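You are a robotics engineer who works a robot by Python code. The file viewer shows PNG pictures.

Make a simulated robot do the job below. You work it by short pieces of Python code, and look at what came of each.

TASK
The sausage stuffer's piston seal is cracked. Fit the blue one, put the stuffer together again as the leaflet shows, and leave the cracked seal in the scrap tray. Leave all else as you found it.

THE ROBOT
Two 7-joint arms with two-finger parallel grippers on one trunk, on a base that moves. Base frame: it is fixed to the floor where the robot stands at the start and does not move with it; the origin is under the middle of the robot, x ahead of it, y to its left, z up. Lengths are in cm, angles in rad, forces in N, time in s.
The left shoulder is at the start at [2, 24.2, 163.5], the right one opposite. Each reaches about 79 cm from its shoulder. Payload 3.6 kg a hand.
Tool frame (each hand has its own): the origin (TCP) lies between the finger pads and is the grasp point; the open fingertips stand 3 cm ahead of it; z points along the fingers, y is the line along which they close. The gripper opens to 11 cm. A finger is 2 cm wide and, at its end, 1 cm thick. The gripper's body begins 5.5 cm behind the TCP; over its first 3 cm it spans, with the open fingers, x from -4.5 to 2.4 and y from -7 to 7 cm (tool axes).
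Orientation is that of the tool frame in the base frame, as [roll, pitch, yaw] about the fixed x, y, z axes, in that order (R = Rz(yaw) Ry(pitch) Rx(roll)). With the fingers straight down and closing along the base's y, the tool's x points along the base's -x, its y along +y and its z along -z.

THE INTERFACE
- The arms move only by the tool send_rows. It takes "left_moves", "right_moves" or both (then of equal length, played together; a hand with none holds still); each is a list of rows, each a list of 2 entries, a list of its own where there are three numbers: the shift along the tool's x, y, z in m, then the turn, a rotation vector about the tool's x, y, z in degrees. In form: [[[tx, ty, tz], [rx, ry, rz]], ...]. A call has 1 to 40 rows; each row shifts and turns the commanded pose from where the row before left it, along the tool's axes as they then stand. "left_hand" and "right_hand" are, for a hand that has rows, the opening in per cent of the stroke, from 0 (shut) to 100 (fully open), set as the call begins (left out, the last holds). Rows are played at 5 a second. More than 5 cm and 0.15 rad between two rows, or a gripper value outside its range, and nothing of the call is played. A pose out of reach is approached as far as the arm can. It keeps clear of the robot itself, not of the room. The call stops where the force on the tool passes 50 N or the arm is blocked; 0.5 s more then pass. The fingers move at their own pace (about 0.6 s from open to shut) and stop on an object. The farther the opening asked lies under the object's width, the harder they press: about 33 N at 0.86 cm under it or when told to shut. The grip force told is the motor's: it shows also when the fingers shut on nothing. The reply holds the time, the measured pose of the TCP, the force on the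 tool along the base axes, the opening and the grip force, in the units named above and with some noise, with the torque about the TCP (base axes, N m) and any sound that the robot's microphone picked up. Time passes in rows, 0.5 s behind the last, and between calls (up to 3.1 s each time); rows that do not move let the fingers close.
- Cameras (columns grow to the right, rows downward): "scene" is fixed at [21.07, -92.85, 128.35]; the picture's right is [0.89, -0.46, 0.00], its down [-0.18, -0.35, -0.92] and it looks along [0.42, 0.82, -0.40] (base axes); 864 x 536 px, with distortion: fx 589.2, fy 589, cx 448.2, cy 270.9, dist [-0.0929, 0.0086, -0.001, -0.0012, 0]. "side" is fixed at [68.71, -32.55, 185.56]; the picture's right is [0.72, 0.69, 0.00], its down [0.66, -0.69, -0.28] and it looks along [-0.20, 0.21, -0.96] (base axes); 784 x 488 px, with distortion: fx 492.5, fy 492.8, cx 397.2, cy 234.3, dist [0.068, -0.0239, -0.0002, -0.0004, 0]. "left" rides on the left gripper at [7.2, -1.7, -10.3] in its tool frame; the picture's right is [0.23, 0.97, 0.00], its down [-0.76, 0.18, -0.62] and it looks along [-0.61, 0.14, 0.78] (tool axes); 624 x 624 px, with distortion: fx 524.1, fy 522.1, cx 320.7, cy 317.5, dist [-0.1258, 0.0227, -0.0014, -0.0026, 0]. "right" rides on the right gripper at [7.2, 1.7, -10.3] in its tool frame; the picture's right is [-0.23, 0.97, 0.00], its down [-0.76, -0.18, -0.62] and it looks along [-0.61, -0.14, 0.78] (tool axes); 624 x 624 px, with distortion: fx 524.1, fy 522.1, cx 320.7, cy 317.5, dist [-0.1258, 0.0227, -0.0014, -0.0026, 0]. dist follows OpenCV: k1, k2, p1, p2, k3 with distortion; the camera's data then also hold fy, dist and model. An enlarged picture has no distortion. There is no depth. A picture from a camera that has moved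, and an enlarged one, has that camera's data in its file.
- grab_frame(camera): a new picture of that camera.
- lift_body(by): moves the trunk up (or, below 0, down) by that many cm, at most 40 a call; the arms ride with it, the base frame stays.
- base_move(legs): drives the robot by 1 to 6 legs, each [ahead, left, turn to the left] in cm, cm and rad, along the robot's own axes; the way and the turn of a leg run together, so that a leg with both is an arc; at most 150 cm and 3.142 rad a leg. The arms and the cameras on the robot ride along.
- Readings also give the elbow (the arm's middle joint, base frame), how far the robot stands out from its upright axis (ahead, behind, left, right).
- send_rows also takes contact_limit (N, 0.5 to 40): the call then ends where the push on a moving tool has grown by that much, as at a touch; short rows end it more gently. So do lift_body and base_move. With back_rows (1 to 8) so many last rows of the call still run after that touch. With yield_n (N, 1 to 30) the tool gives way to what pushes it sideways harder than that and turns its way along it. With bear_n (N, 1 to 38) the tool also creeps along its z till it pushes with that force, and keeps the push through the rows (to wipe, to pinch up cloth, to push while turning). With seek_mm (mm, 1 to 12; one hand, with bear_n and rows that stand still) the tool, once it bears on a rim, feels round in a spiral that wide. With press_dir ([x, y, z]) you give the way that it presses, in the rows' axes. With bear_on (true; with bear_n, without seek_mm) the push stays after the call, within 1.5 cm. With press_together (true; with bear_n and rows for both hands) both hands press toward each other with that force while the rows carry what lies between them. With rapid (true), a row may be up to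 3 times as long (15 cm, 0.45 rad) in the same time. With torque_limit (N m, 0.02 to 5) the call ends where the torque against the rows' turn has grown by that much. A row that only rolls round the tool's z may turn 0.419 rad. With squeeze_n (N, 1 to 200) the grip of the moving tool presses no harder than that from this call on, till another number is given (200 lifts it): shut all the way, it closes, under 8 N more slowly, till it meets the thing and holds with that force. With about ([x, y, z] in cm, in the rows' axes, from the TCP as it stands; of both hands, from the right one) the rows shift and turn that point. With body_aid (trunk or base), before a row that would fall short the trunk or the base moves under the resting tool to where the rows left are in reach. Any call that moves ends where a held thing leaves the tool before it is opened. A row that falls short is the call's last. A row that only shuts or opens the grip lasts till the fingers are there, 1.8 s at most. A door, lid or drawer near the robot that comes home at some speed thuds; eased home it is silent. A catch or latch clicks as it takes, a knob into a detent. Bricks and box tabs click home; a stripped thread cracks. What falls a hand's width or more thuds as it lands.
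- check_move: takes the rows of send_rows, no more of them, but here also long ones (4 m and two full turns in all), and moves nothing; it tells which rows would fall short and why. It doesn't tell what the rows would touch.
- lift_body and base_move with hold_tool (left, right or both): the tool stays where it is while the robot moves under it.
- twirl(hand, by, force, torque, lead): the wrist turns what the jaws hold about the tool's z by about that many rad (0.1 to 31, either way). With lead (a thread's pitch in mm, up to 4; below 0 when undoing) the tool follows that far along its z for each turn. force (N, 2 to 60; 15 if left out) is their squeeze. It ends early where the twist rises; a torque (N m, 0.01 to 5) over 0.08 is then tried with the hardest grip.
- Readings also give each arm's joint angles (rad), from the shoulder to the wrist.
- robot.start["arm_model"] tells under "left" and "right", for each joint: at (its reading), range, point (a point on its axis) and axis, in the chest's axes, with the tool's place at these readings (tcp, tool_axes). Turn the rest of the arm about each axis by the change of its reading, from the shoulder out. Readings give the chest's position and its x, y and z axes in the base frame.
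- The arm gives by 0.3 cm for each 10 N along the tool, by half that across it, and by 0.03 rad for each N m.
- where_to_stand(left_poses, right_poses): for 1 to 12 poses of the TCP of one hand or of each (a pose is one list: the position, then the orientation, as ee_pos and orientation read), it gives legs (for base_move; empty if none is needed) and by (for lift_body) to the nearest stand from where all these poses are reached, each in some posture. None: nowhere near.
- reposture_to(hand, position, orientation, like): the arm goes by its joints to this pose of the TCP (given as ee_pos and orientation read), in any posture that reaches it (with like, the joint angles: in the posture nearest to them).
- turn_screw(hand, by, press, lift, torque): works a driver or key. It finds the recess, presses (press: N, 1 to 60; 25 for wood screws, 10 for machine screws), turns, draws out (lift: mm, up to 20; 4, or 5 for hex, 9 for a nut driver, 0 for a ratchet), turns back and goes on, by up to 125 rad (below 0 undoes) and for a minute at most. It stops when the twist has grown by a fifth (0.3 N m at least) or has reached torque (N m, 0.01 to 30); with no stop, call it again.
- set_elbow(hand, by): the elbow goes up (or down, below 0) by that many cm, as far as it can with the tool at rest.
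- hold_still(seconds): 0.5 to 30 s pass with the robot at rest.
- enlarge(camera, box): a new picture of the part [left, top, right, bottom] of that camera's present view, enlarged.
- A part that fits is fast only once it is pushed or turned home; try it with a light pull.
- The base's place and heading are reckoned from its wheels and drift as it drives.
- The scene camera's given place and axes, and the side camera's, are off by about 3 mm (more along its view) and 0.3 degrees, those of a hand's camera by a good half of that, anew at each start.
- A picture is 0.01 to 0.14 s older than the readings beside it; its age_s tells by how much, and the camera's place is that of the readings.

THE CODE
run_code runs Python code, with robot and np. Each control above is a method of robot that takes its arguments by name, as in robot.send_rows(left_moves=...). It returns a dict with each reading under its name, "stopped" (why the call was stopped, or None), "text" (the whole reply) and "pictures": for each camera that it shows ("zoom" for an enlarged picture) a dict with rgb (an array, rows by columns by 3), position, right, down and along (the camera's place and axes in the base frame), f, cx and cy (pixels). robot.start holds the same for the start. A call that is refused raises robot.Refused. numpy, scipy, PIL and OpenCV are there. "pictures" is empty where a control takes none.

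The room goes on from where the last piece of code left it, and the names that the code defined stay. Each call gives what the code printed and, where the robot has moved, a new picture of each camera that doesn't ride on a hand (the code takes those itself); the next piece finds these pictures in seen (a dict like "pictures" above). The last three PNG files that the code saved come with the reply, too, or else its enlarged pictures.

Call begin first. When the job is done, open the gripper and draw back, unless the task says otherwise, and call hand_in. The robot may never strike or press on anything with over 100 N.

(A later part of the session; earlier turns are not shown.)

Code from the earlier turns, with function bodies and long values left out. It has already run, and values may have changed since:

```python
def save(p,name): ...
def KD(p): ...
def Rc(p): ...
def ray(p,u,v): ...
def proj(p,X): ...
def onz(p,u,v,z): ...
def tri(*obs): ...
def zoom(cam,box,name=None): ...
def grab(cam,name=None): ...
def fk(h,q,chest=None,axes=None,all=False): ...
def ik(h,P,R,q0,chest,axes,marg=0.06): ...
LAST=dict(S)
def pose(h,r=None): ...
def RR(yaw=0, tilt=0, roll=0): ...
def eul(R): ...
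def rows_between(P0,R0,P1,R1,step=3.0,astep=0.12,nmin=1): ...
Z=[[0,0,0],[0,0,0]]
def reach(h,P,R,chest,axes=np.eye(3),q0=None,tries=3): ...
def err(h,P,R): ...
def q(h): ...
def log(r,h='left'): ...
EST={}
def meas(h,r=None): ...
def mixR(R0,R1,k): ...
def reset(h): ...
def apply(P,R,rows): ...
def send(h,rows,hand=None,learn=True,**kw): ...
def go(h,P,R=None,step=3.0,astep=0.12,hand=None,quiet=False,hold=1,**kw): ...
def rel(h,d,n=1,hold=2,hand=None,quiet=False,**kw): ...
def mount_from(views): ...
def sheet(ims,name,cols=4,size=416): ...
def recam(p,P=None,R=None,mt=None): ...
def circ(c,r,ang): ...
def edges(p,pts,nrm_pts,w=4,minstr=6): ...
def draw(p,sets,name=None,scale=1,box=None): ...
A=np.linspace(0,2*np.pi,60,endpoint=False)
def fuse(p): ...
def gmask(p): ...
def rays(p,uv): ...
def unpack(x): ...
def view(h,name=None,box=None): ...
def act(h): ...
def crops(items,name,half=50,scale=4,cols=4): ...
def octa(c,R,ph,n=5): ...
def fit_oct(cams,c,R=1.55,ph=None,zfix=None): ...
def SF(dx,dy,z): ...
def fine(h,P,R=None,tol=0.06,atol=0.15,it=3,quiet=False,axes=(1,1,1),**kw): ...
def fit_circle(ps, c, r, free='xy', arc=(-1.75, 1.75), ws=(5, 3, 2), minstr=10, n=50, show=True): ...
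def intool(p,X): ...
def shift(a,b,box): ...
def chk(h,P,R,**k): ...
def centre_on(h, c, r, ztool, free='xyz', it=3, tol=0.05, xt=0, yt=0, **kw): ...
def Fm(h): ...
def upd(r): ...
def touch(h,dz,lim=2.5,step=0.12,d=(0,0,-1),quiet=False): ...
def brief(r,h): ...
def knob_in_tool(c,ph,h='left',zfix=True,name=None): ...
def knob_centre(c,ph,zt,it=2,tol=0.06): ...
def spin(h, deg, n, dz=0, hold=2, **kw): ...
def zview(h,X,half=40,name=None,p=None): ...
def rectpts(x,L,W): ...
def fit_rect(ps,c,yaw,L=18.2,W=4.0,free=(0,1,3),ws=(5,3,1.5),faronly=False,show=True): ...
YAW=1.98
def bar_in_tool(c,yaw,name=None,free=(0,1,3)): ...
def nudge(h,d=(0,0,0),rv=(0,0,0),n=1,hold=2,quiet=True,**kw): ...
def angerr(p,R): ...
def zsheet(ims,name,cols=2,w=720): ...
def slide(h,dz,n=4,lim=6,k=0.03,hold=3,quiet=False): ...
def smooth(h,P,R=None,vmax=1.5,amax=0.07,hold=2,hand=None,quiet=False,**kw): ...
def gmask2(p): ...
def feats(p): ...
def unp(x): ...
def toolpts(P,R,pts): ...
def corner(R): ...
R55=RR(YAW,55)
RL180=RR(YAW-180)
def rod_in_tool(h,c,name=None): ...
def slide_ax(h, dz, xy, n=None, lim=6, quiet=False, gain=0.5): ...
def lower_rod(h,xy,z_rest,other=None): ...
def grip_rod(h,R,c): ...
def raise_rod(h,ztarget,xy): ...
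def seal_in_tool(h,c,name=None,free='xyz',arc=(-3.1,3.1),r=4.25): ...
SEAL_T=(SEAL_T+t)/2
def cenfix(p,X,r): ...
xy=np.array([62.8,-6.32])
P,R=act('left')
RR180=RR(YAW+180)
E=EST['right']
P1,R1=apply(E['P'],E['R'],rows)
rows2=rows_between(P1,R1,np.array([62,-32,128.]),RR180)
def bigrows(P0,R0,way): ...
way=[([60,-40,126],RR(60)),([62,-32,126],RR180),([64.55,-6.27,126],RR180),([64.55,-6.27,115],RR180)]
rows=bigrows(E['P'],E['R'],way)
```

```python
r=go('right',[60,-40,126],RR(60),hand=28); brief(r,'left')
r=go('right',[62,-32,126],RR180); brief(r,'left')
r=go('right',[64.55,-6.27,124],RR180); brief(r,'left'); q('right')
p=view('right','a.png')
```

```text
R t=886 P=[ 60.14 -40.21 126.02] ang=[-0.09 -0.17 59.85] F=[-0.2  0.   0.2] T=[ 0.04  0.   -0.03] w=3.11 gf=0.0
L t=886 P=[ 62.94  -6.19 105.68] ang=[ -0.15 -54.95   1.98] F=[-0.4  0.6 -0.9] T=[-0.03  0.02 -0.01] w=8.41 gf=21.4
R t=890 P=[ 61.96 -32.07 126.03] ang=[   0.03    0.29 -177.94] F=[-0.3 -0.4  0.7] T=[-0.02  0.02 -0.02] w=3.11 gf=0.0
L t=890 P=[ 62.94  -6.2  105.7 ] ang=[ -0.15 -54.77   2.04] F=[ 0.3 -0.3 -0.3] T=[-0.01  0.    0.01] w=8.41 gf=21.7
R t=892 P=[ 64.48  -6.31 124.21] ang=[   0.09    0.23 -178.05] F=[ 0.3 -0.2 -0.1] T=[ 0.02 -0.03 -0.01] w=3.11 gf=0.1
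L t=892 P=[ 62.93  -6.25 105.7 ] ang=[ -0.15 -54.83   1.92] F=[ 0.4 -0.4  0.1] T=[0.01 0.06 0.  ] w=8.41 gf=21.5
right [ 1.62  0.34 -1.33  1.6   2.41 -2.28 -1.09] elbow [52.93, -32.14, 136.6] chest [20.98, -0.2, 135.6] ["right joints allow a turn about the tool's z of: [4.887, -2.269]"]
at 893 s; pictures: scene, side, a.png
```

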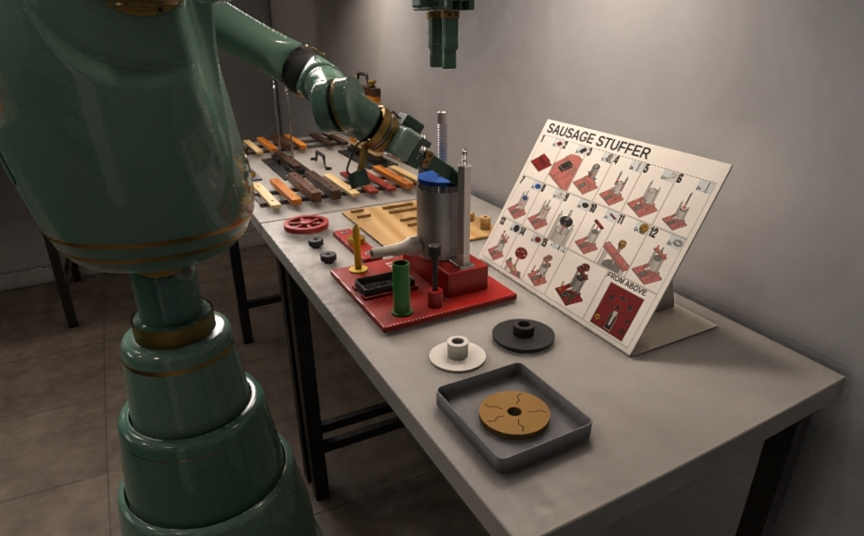

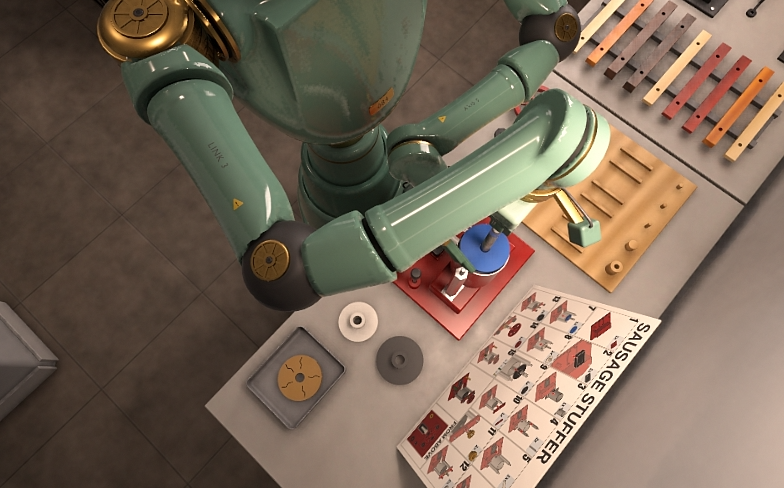

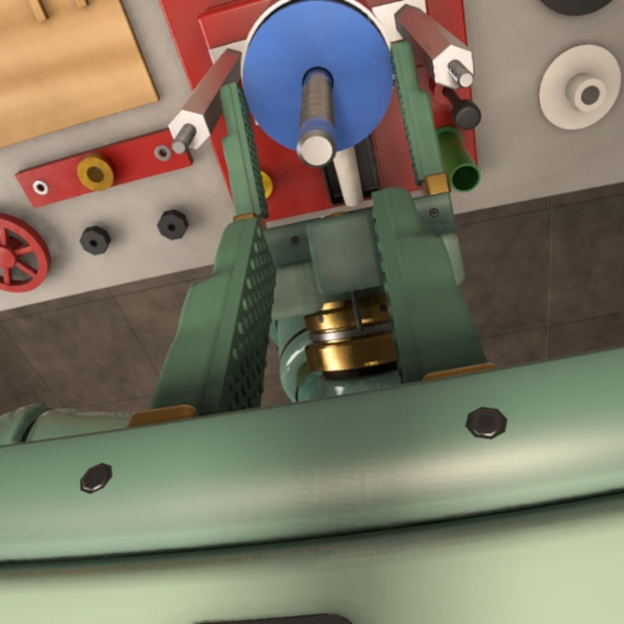

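```python
ROD=np.array([64.54,-6.25,114.58])
p,t=grip_rod('right',RR180,ROD)
brief(LAST,'left')
p,c,t=rod_in_tool('right',p['est'][0]+p['est'][1]@t,'a.png')
Z_REST=p['est'][0][2]; XYR=p['est'][0][:2].copy(); print(Z_REST,XYR)
z1=zoom('scene',[385,85,505,205],'b.png')
```

```text
rod tip [ 64.5   -6.32 114.58] tool [-0.29 -0.08  4.18] tcp [ 64.79  -6.39 118.76] [0.09 0.1  0.06]
  rod tip [ 64.58  -6.29 114.58] tool [0.21 0.01 0.26] tcp [ 64.37  -6.28 114.84] [-0.01 -0.19  0.19]
  rod tip [ 64.66  -6.31 114.58] tool [ 0.12 -0.02  0.21] tcp [ 64.54  -6.33 114.79] [-0.03 -0.19  0.14]
R t=901 P=[ 64.6   -6.26 114.83] ang=[  -0.15   -0.34 -178.11] F=[0.42 0.76 1.67] T=[-0.01 -0.02 -0.04] w=1.56 gf=33.0
  rod tip [ 64.62  -6.36 114.58] tool [-0.    0.09  0.36] tcp [ 64.63  -6.27 114.94] [-0.03 -0.18  0.14]
L t=901 P=[ 62.9   -6.25 105.62] ang=[ -0.15 -54.83   1.98] F=[ 0.13 -0.1  -0.37] T=[-0.02  0.01 -0.04] w=8.41 gf=21.6
  rod tip [ 64.62  -6.36 114.58] tool [-0.    0.09  0.36] tcp [ 64.63  -6.27 114.94] [-0.03 -0.18  0.14]
114.93560852402909 [64.63 -6.27]
at 901 s; pictures: scene, side, a.png, b.png
```

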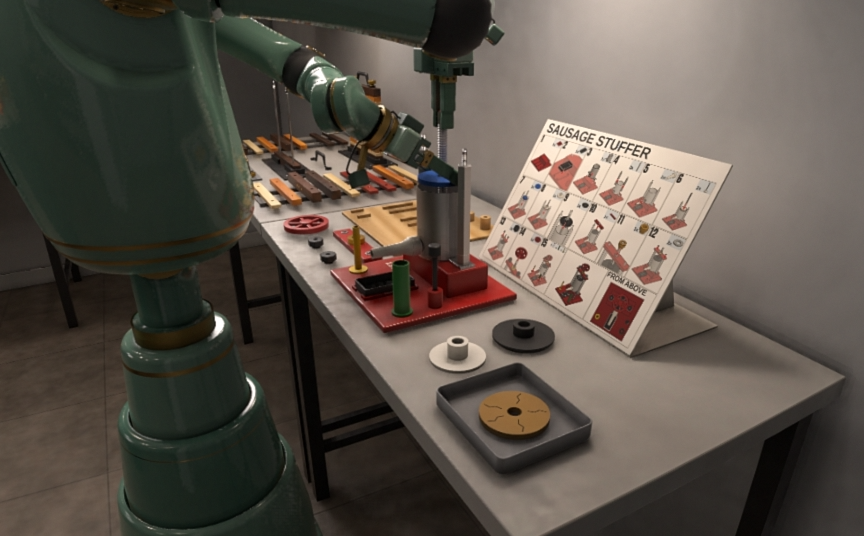

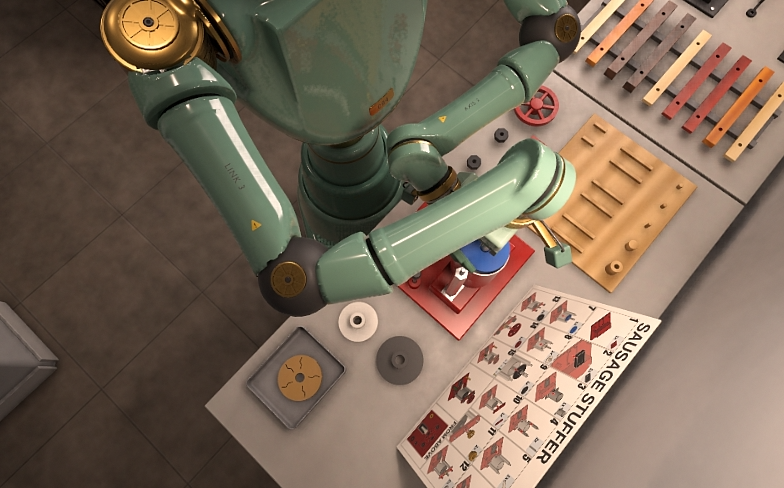

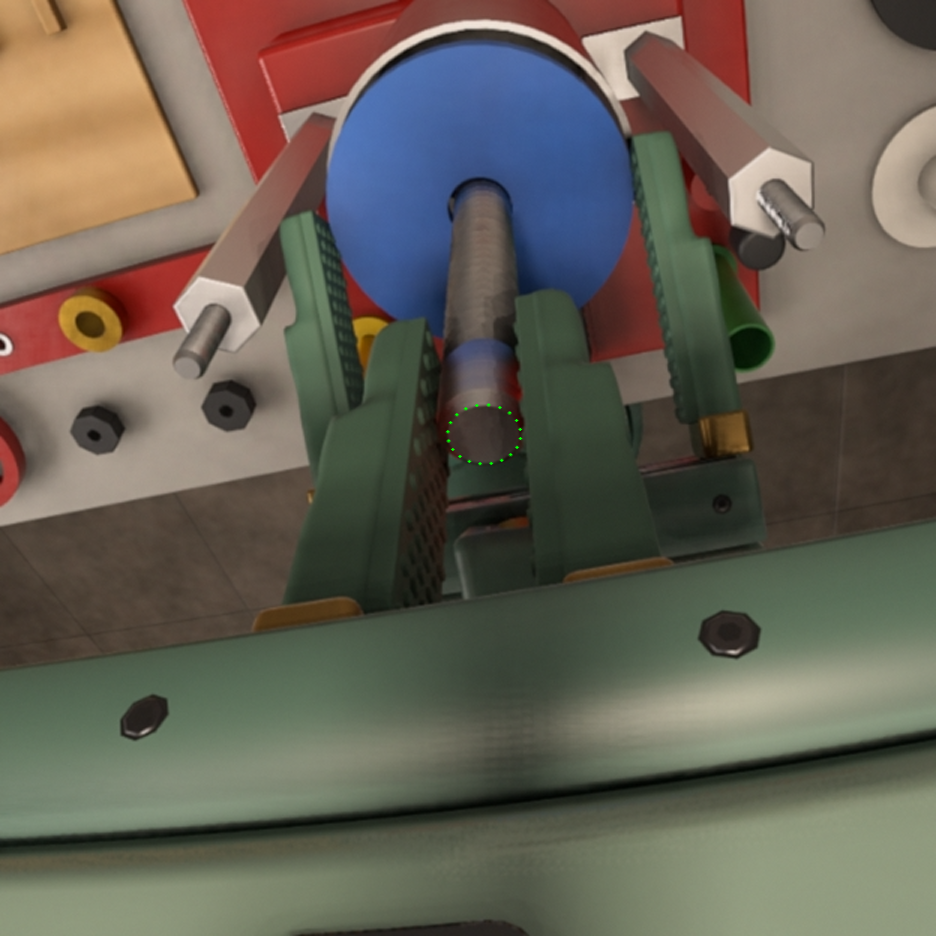

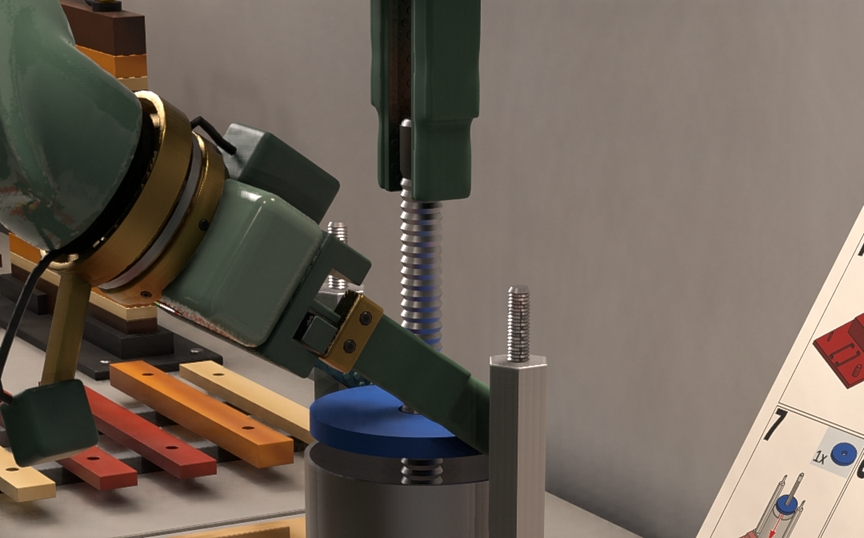

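```python
ok=raise_rod('right',Z_REST+10.1,[64.58,-6.27]); print(ok); brief(LAST,'left')
pl=view('left','a.png')
def rim_vs_seal(pl):
    P,R=pl['est']; sc=P+R@SEAL_T
    xs=fit_circle(pl,sc,4.25,'xyz',arc=(-3.1,3.1),ws=(5,3,1.5),n=80,show=False)
    xr=fit_circle(pl,[64.55,-6.29,102.22],4.5,'xyz',arc=(1.2,5.08),ws=(5,3,1.5),n=80,show=False)
    print('seal',xs,'rim',xr,'diff',xs[:3]-xr[:3]); return xs,xr
xs,xr=rim_vs_seal(pl)
draw(pl,[circ(xs[:3],4.25,A),circ(xr[:3],4.5,A)],'a.png',1.5)
z1=zoom('scene',[400,150,480,205],'b.png')
pr=zview('right',[64.55,-6.29,103],110,'c.png')
```

```text
R t=902 P=[ 64.63  -6.21 115.47] ang=[  -0.15   -0.23 -178.11] F=[ 0.07  0.13 -3.69] T=[ 0.    0.04 -0.01] w=1.56 gf=32.5
R t=905 P=[ 64.52  -6.28 117.56] ang=[  -0.26   -0.11 -178.05] F=[ 0.48  0.62 -4.19] T=[ 0.09 -0.1  -0.01] w=1.56 gf=32.3
R t=907 P=[ 64.6   -6.34 119.66] ang=[  -0.09   -0.11 -178.11] F=[ 0.15  0.27 -3.86] T=[ 0.   -0.04  0.  ] w=1.56 gf=32.4
R t=910 P=[ 64.49  -6.32 121.51] ang=[  -0.09   -0.11 -178.11] F=[ 0.09  0.14 -4.01] T=[-0.02  0.02  0.02] w=1.56 gf=32.1
R t=912 P=[ 64.52  -6.24 123.59] ang=[  -0.09   -0.23 -178.11] F=[-0.09 -0.17 -3.82] T=[ 0.01 -0.03  0.01] w=1.56 gf=32.5
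R t=914 P=[ 64.6   -6.16 124.88] ang=[  -0.09   -0.11 -178.11] F=[-0.05  0.13 -4.18] T=[-0.02  0.03 -0.01] w=1.56 gf=32.3
True
L t=914 P=[ 62.93  -6.25 105.6 ] ang=[ -0.26 -54.83   2.04] F=[-0.02  0.27 -0.68] T=[-0.01 -0.02 -0.03] w=8.41 gf=21.6
seal [ 64.57  -6.18 103.82   4.25] rim [ 64.69  -6.25 102.16   4.5 ] diff [-0.12  0.08  1.66]
at 914 s; pictures: scene, side, a.png, b.png, c.png
```

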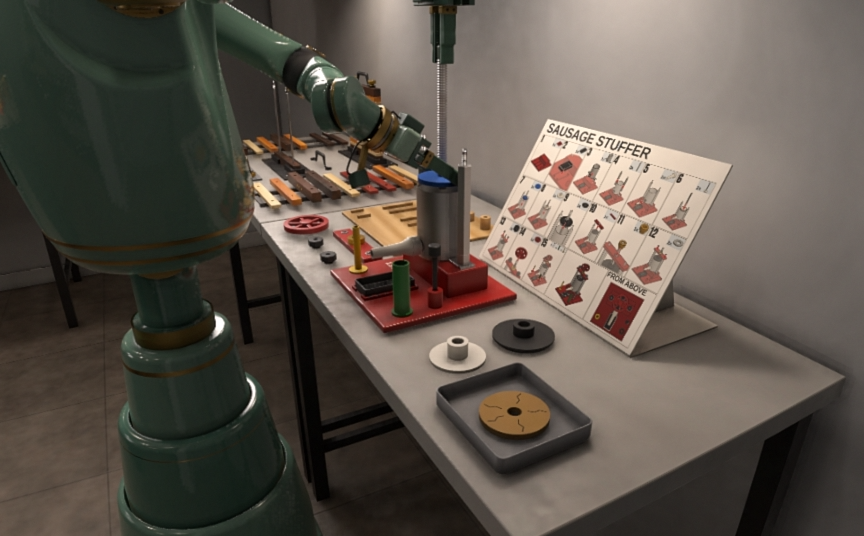

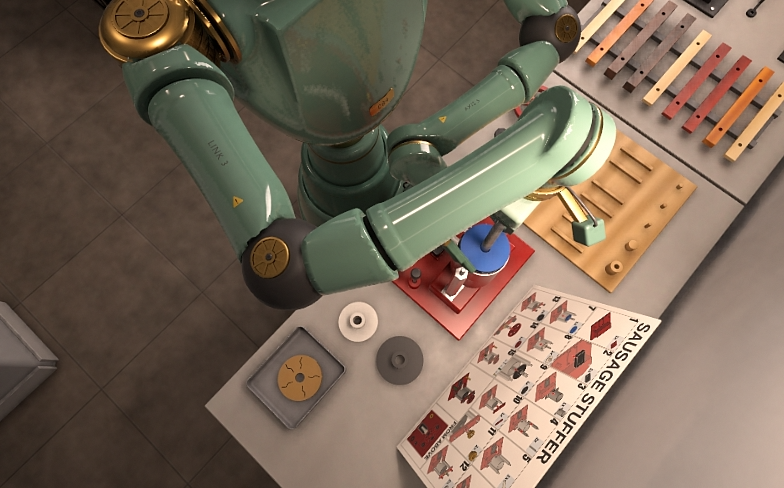

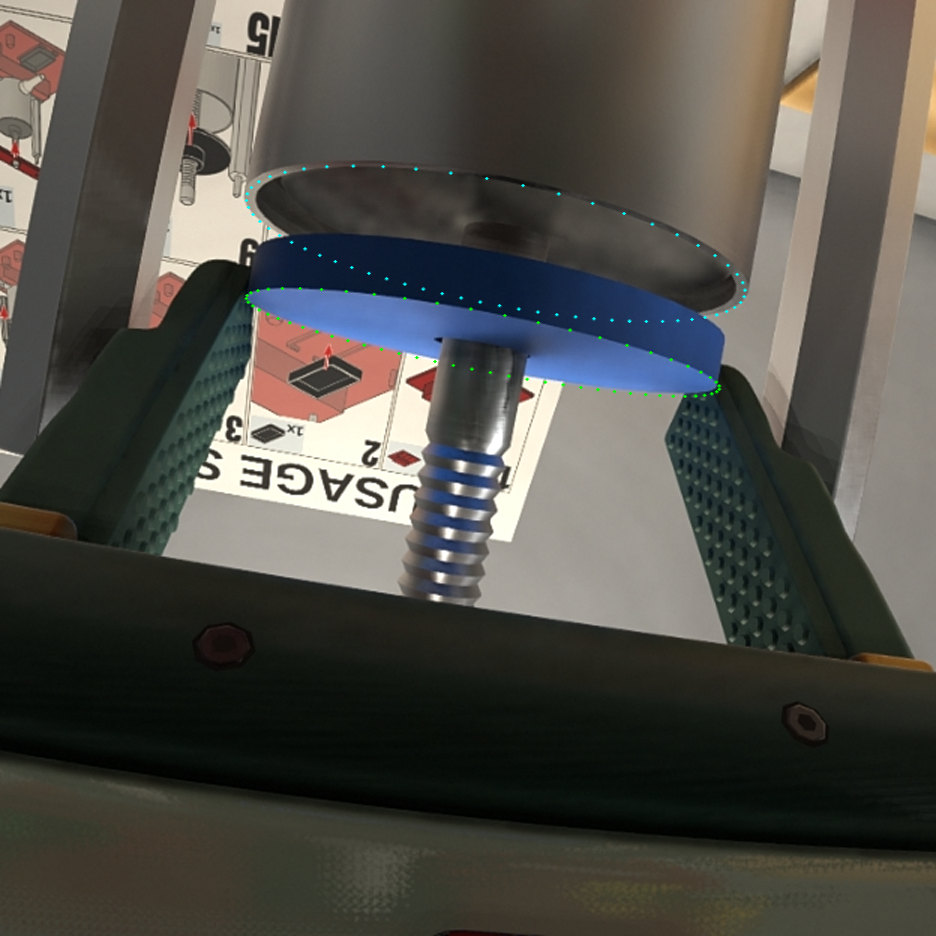

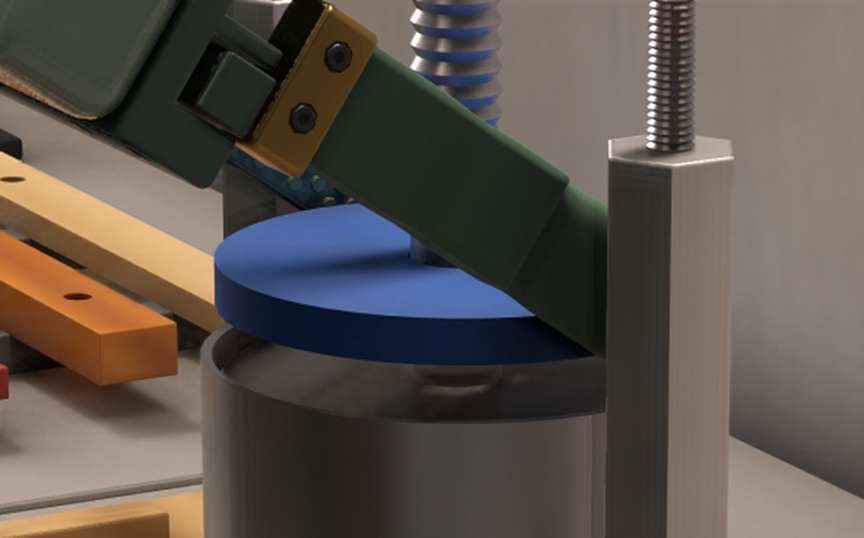

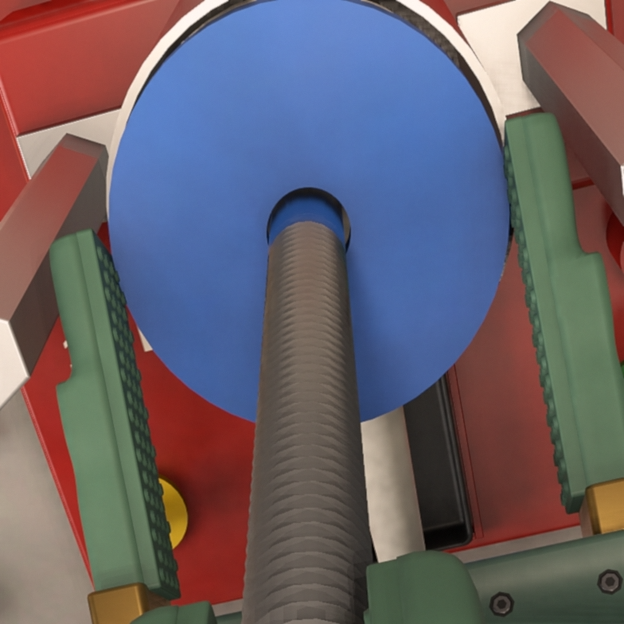

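```python
nudge('right',[0,-0.08,0],hold=2)
nudge('left',[0,-0.08,-0.45],n=3,hold=3,quiet=False,contact_limit=3)
brief(LAST,'right')
pl=view('left'); xs,xr=rim_vs_seal(pl)
draw(pl,[circ(xs[:3],4.25,A),circ(xr[:3],4.5,A)],'a.png',1.5)
z1=zoom('scene',[400,150,480,205],'b.png')
pr=view('right')
x1=fit_circle(pr,[64.55,-6.29,xs[2]],4.25,'xy',arc=(-3.1,3.1),ws=(5,3,1.5),n=80)
x2=fit_circle(pr,[64.55,-6.29,102.2],4.5,'xy',arc=(2.0,4.28),ws=(4,2,1.5),n=60)
draw(pr,[circ(x1[:3],4.25,A),circ(x2[:3],4.5,A)],'c.png',3,box=[200,0,440,200])
```

```text
L t=916 P=[ 62.86  -6.32 105.33] ang=[ -0.26 -54.83   2.04] F=[-0.07 -0.23 -0.69] T=[ 0.02  0.02 -0.01] w=8.41 gf=21.3
R t=916 P=[ 64.69  -6.34 124.94] ang=[  -0.09   -0.11 -178.11] F=[-0.32 -0.01 -3.71] T=[-0.04  0.01 -0.03] w=1.56 gf=32.1
seal [ 64.62  -6.3  103.46   4.25] rim [ 64.5   -6.31 102.18   4.5 ] diff [0.13 0.01 1.27]
circle [ 64.62  -6.37 103.46   4.25] inl 31 / 51
circle [ 64.38  -6.3  102.2    4.5 ] inl 14 / 28
at 916 s; pictures: scene, side, a.png, b.png, c.png
```

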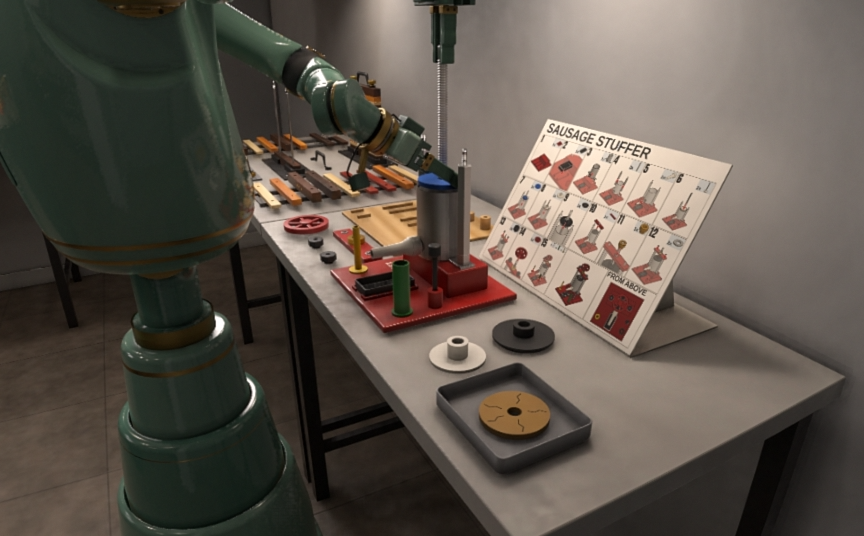

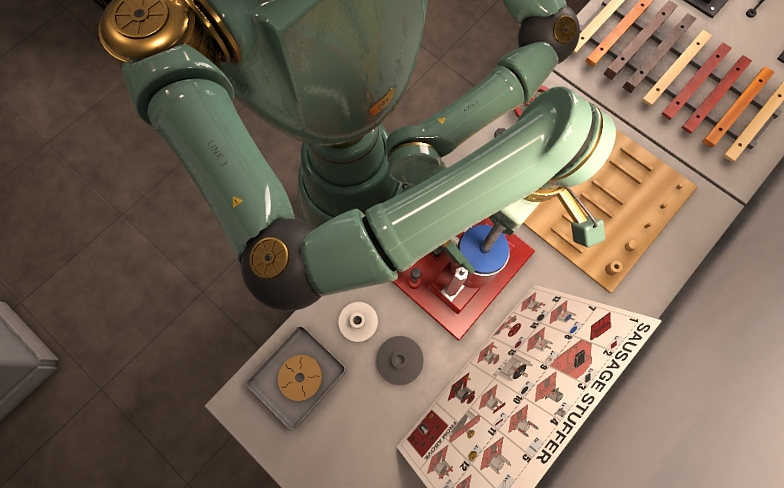

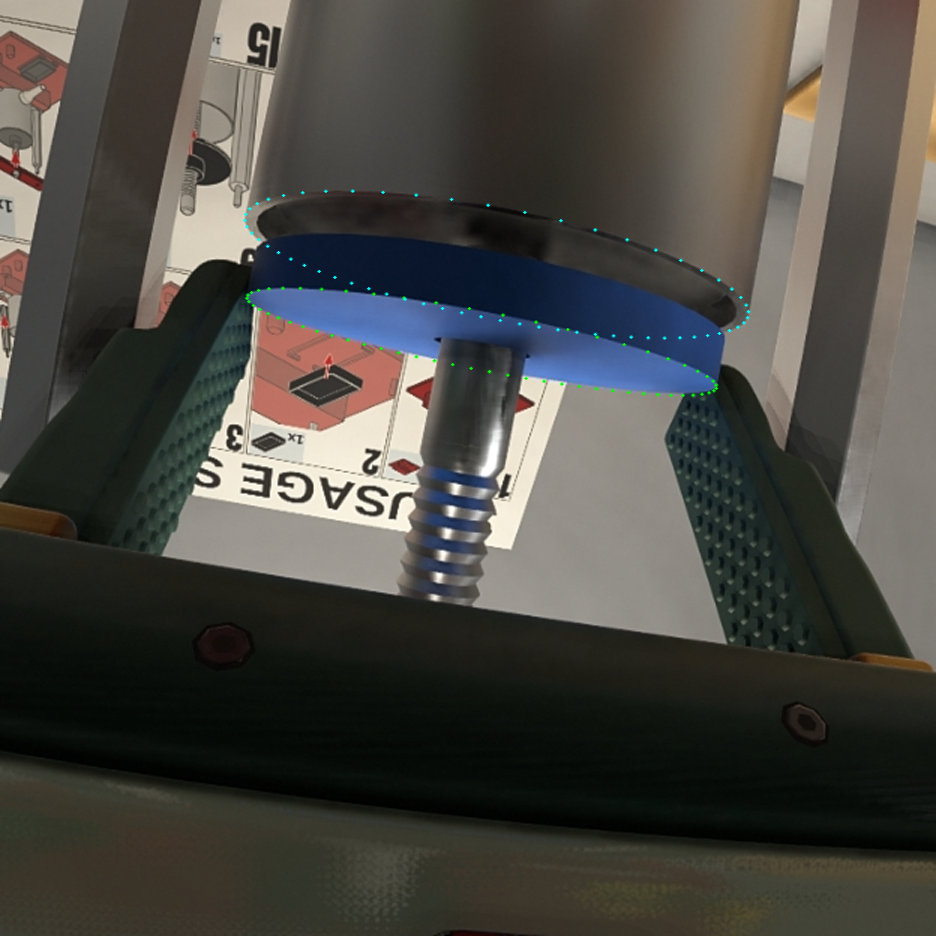

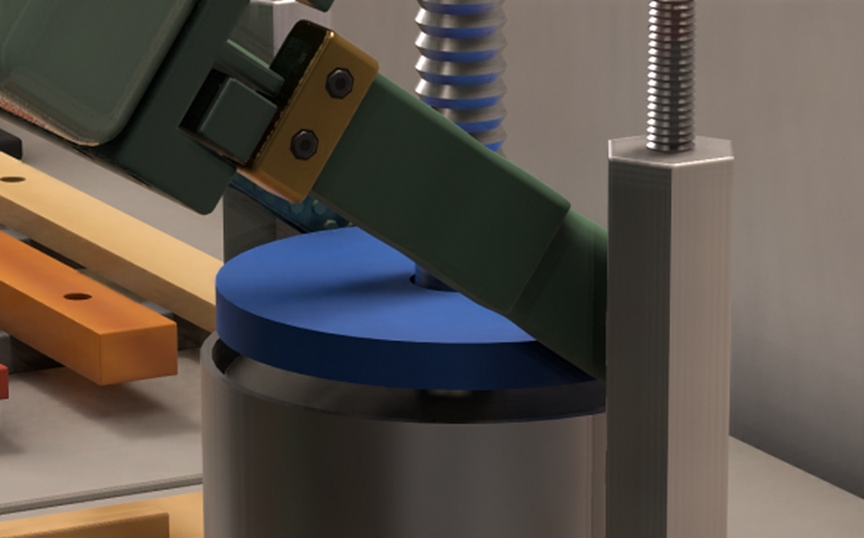

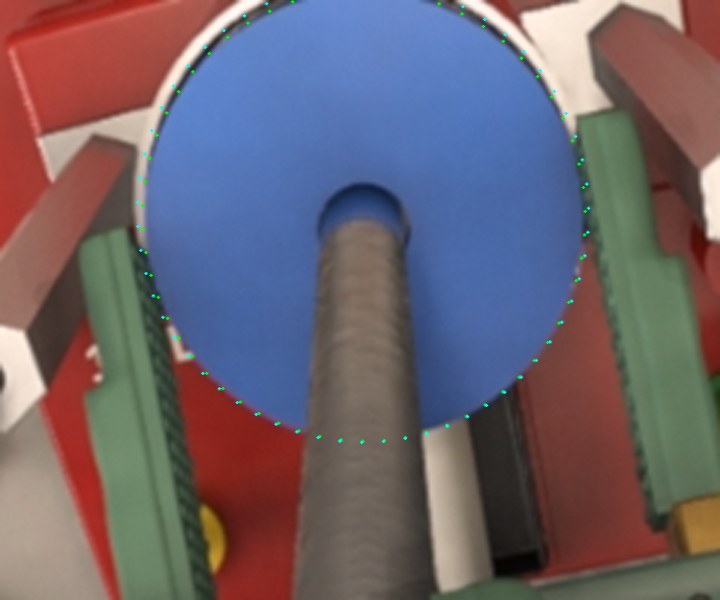

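```python
nudge('left',[0,0,-0.2],n=2,hold=3,quiet=False,contact_limit=3)
print(act('right')[0][2]-Z_REST)
ok=touch('right',1.1,lim=2.5,step=0.1,d=(0,0,1)); brief(LAST,'left')
print(act('right')[0][2]-Z_REST)
pl=view('left'); xs,xr=rim_vs_seal(pl)
draw(pl,[circ(xs[:3],4.25,A),circ(xr[:3],4.5,A)],'a.png',1.5)
z1=zoom('scene',[400,150,480,205],'b.png')
```

```text
L t=917 P=[ 62.79  -6.4  105.16] ang=[ -0.26 -54.83   2.04] F=[-0.41 -0.05 -0.33] T=[0.03 0.01 0.01] w=8.41 gf=22.2
10.070865395900142
R t=920 P=[ 64.49  -6.3  125.68] ang=[  -0.09   -0.11 -178.11] F=[ 0.7 -0.2 -3.9] T=[ 0.03  0.03 -0.04] w=1.56 gf=32.6 STOP stopped in row 10 (right hand): the force on the tool changed by as much as
touch R t=920 P=[ 64.49  -6.32 125.68] ang=[  -0.09   -0.11 -178.11] F=[ 0.15 -0.02 -4.42] T=[-0.05 -0.01  0.02] w=1.56 gf=32.4
L t=920 P=[ 62.79  -6.38 105.21] ang=[ -0.03 -54.95   1.92] F=[-0.05  0.26  0.15] T=[-0.01  0.01  0.01] w=8.41 gf=21.5
10.78642384808225
seal [ 64.6   -6.22 103.26   4.25] rim [ 64.61  -6.26 102.16   4.5 ] diff [-0.01  0.05  1.1 ]
at 920 s; pictures: scene, side, a.png, b.png
```

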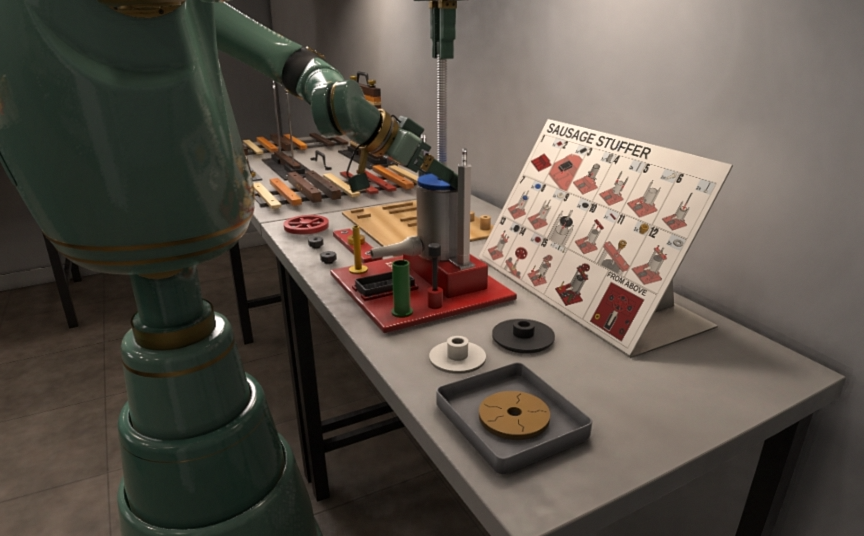

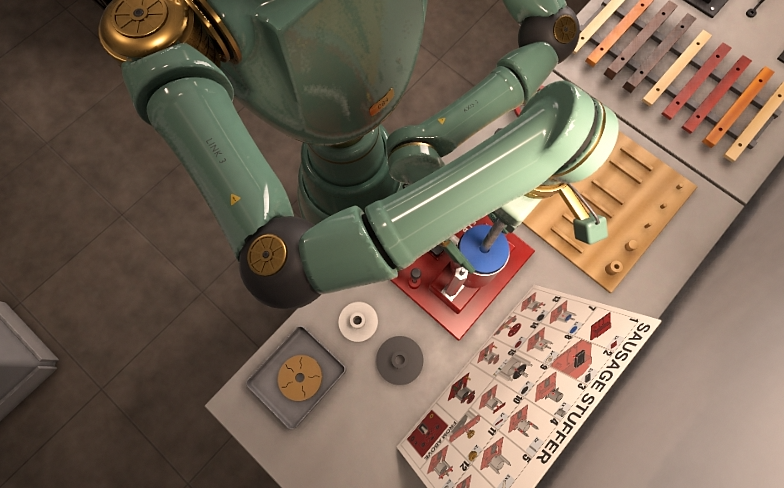

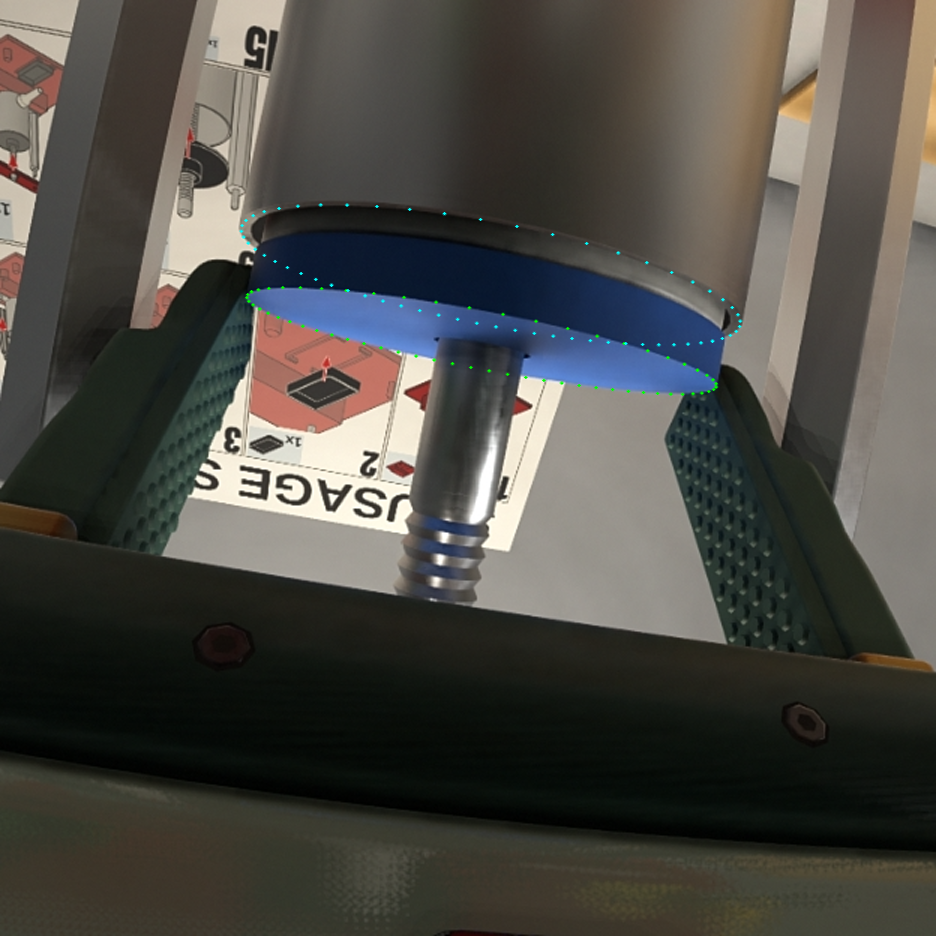

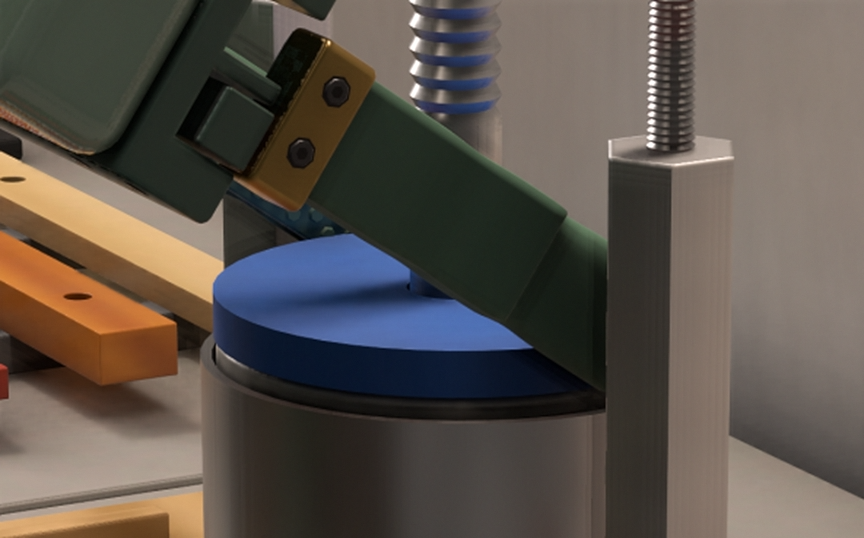

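```python
nudge('left',[0.03,-0.05,0],hold=2)
r=rel('right',[0,0,0.25],n=3,hold=3,learn=False,contact_limit=8); brief(r,'left')
r=rel('right',[0,0,-0.25],n=2,hold=3,learn=False); brief(r,'left')
pl=view('left'); xs,xr=rim_vs_seal(pl)
r=send('left',[Z]*5,hand=82); brief(r,'left'); brief(r,'right')
pl=view('left'); xs,xr=rim_vs_seal(pl)
draw(pl,[circ(xs[:3],4.25,A),circ(xr[:3],4.5,A)],'a.png',1.5)
z1=zoom('scene',[400,150,480,205],'b.png')
```

```text
R t=922 P=[ 64.58  -6.34 125.98] ang=[  -0.15   -0.23 -178.11] F=[-0.37  0.82 -6.46] T=[0.03 0.   0.01] w=1.56 gf=32.4
L t=922 P=[ 62.89  -6.36 105.28] ang=[  0.21 -54.89   1.87] F=[ 0.01 -0.41  2.15] T=[ 0.07 -0.03 -0.02] w=8.41 gf=22.0
R t=924 P=[ 64.64  -6.33 125.86] ang=[  -0.15   -0.34 -178.05] F=[-0.53  0.12 -5.17] T=[-0.03  0.1   0.05] w=1.56 gf=32.7
L t=924 P=[ 62.91  -6.33 105.23] ang=[ -0.21 -54.89   1.87] F=[ 0.51 -0.37  0.92] T=[ 0.07 -0.03 -0.02] w=8.41 gf=21.4
seal [ 64.69  -6.31 103.36   4.25] rim [ 64.58  -6.3  102.19   4.5 ] diff [ 0.11 -0.    1.18]
L t=925 P=[ 62.84  -6.36 105.18] ang=[  0.03 -54.83   1.87] F=[-0.03 -0.1  -0.02] T=[ 0.02 -0.01 -0.02] w=8.99 gf=0.0
R t=925 P=[ 64.64  -6.33 125.87] ang=[  -0.09   -0.06 -178.11] F=[ 0.15 -0.05 -4.58] T=[-0.02  0.    0.03] w=1.56 gf=32.1
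seal [ 64.63  -6.3  103.35   4.25] rim [ 64.7   -6.26 102.18   4.5 ] diff [-0.06 -0.05  1.16]
at 925 s; pictures: scene, side, a.png, b.png
```

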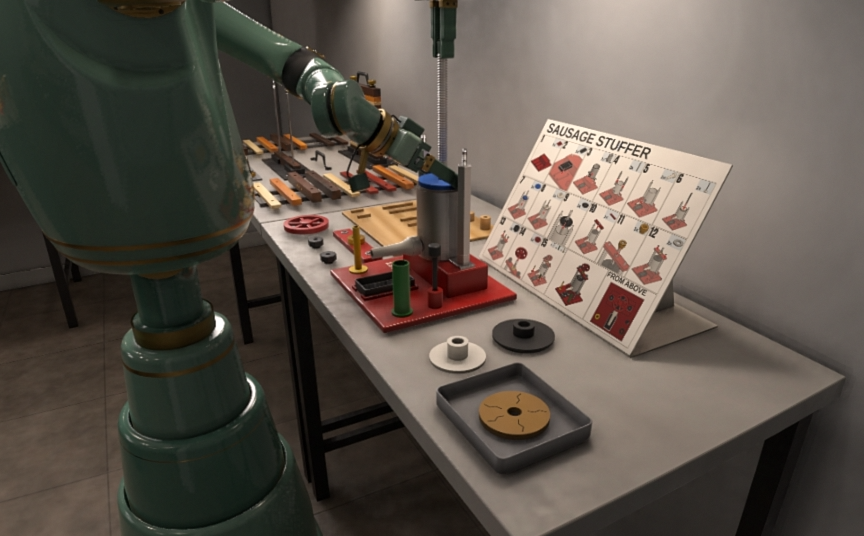

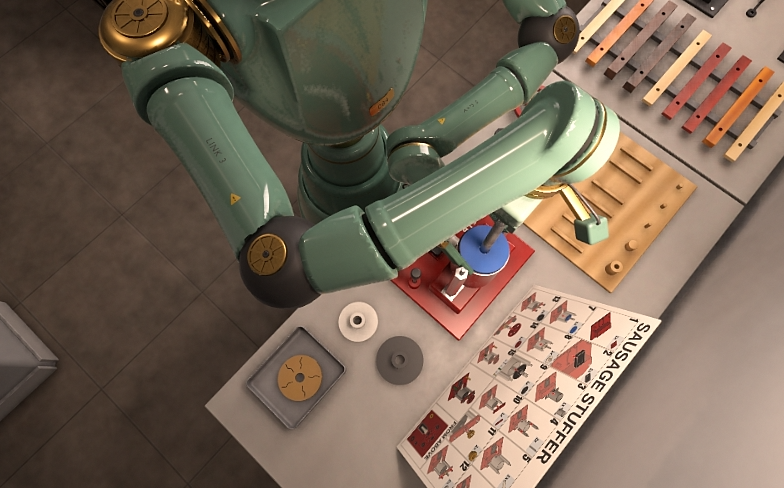

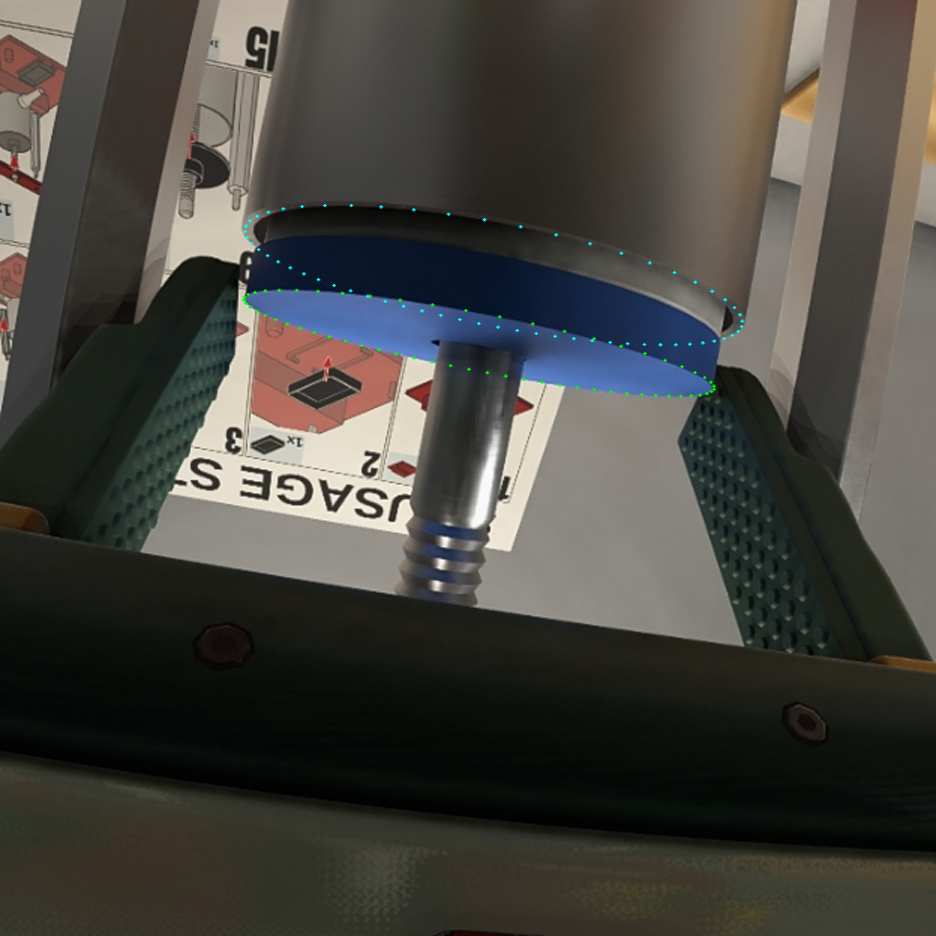

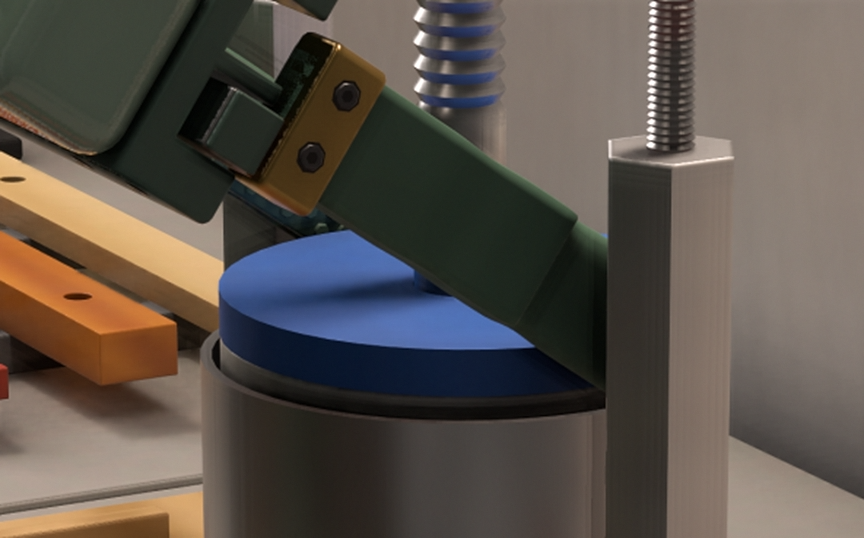

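```python
nudge('right',[-0.02,0.04,0],hold=2)
r=rel('right',[0,0,-0.8],n=8,hold=3,learn=False,contact_limit=3)
pl=view('left','a.png')
z1=zoom('scene',[400,150,480,205],'b.png')
```

```text
R t=928 P=[ 64.55  -6.3  124.99] ang=[  -0.09   -0.06 -178.11] F=[ 0.11  0.11 -4.37] T=[ 0.02 -0.01 -0.01] w=1.56 gf=32.2
at 929 s; pictures: scene, side, a.png, b.png
```

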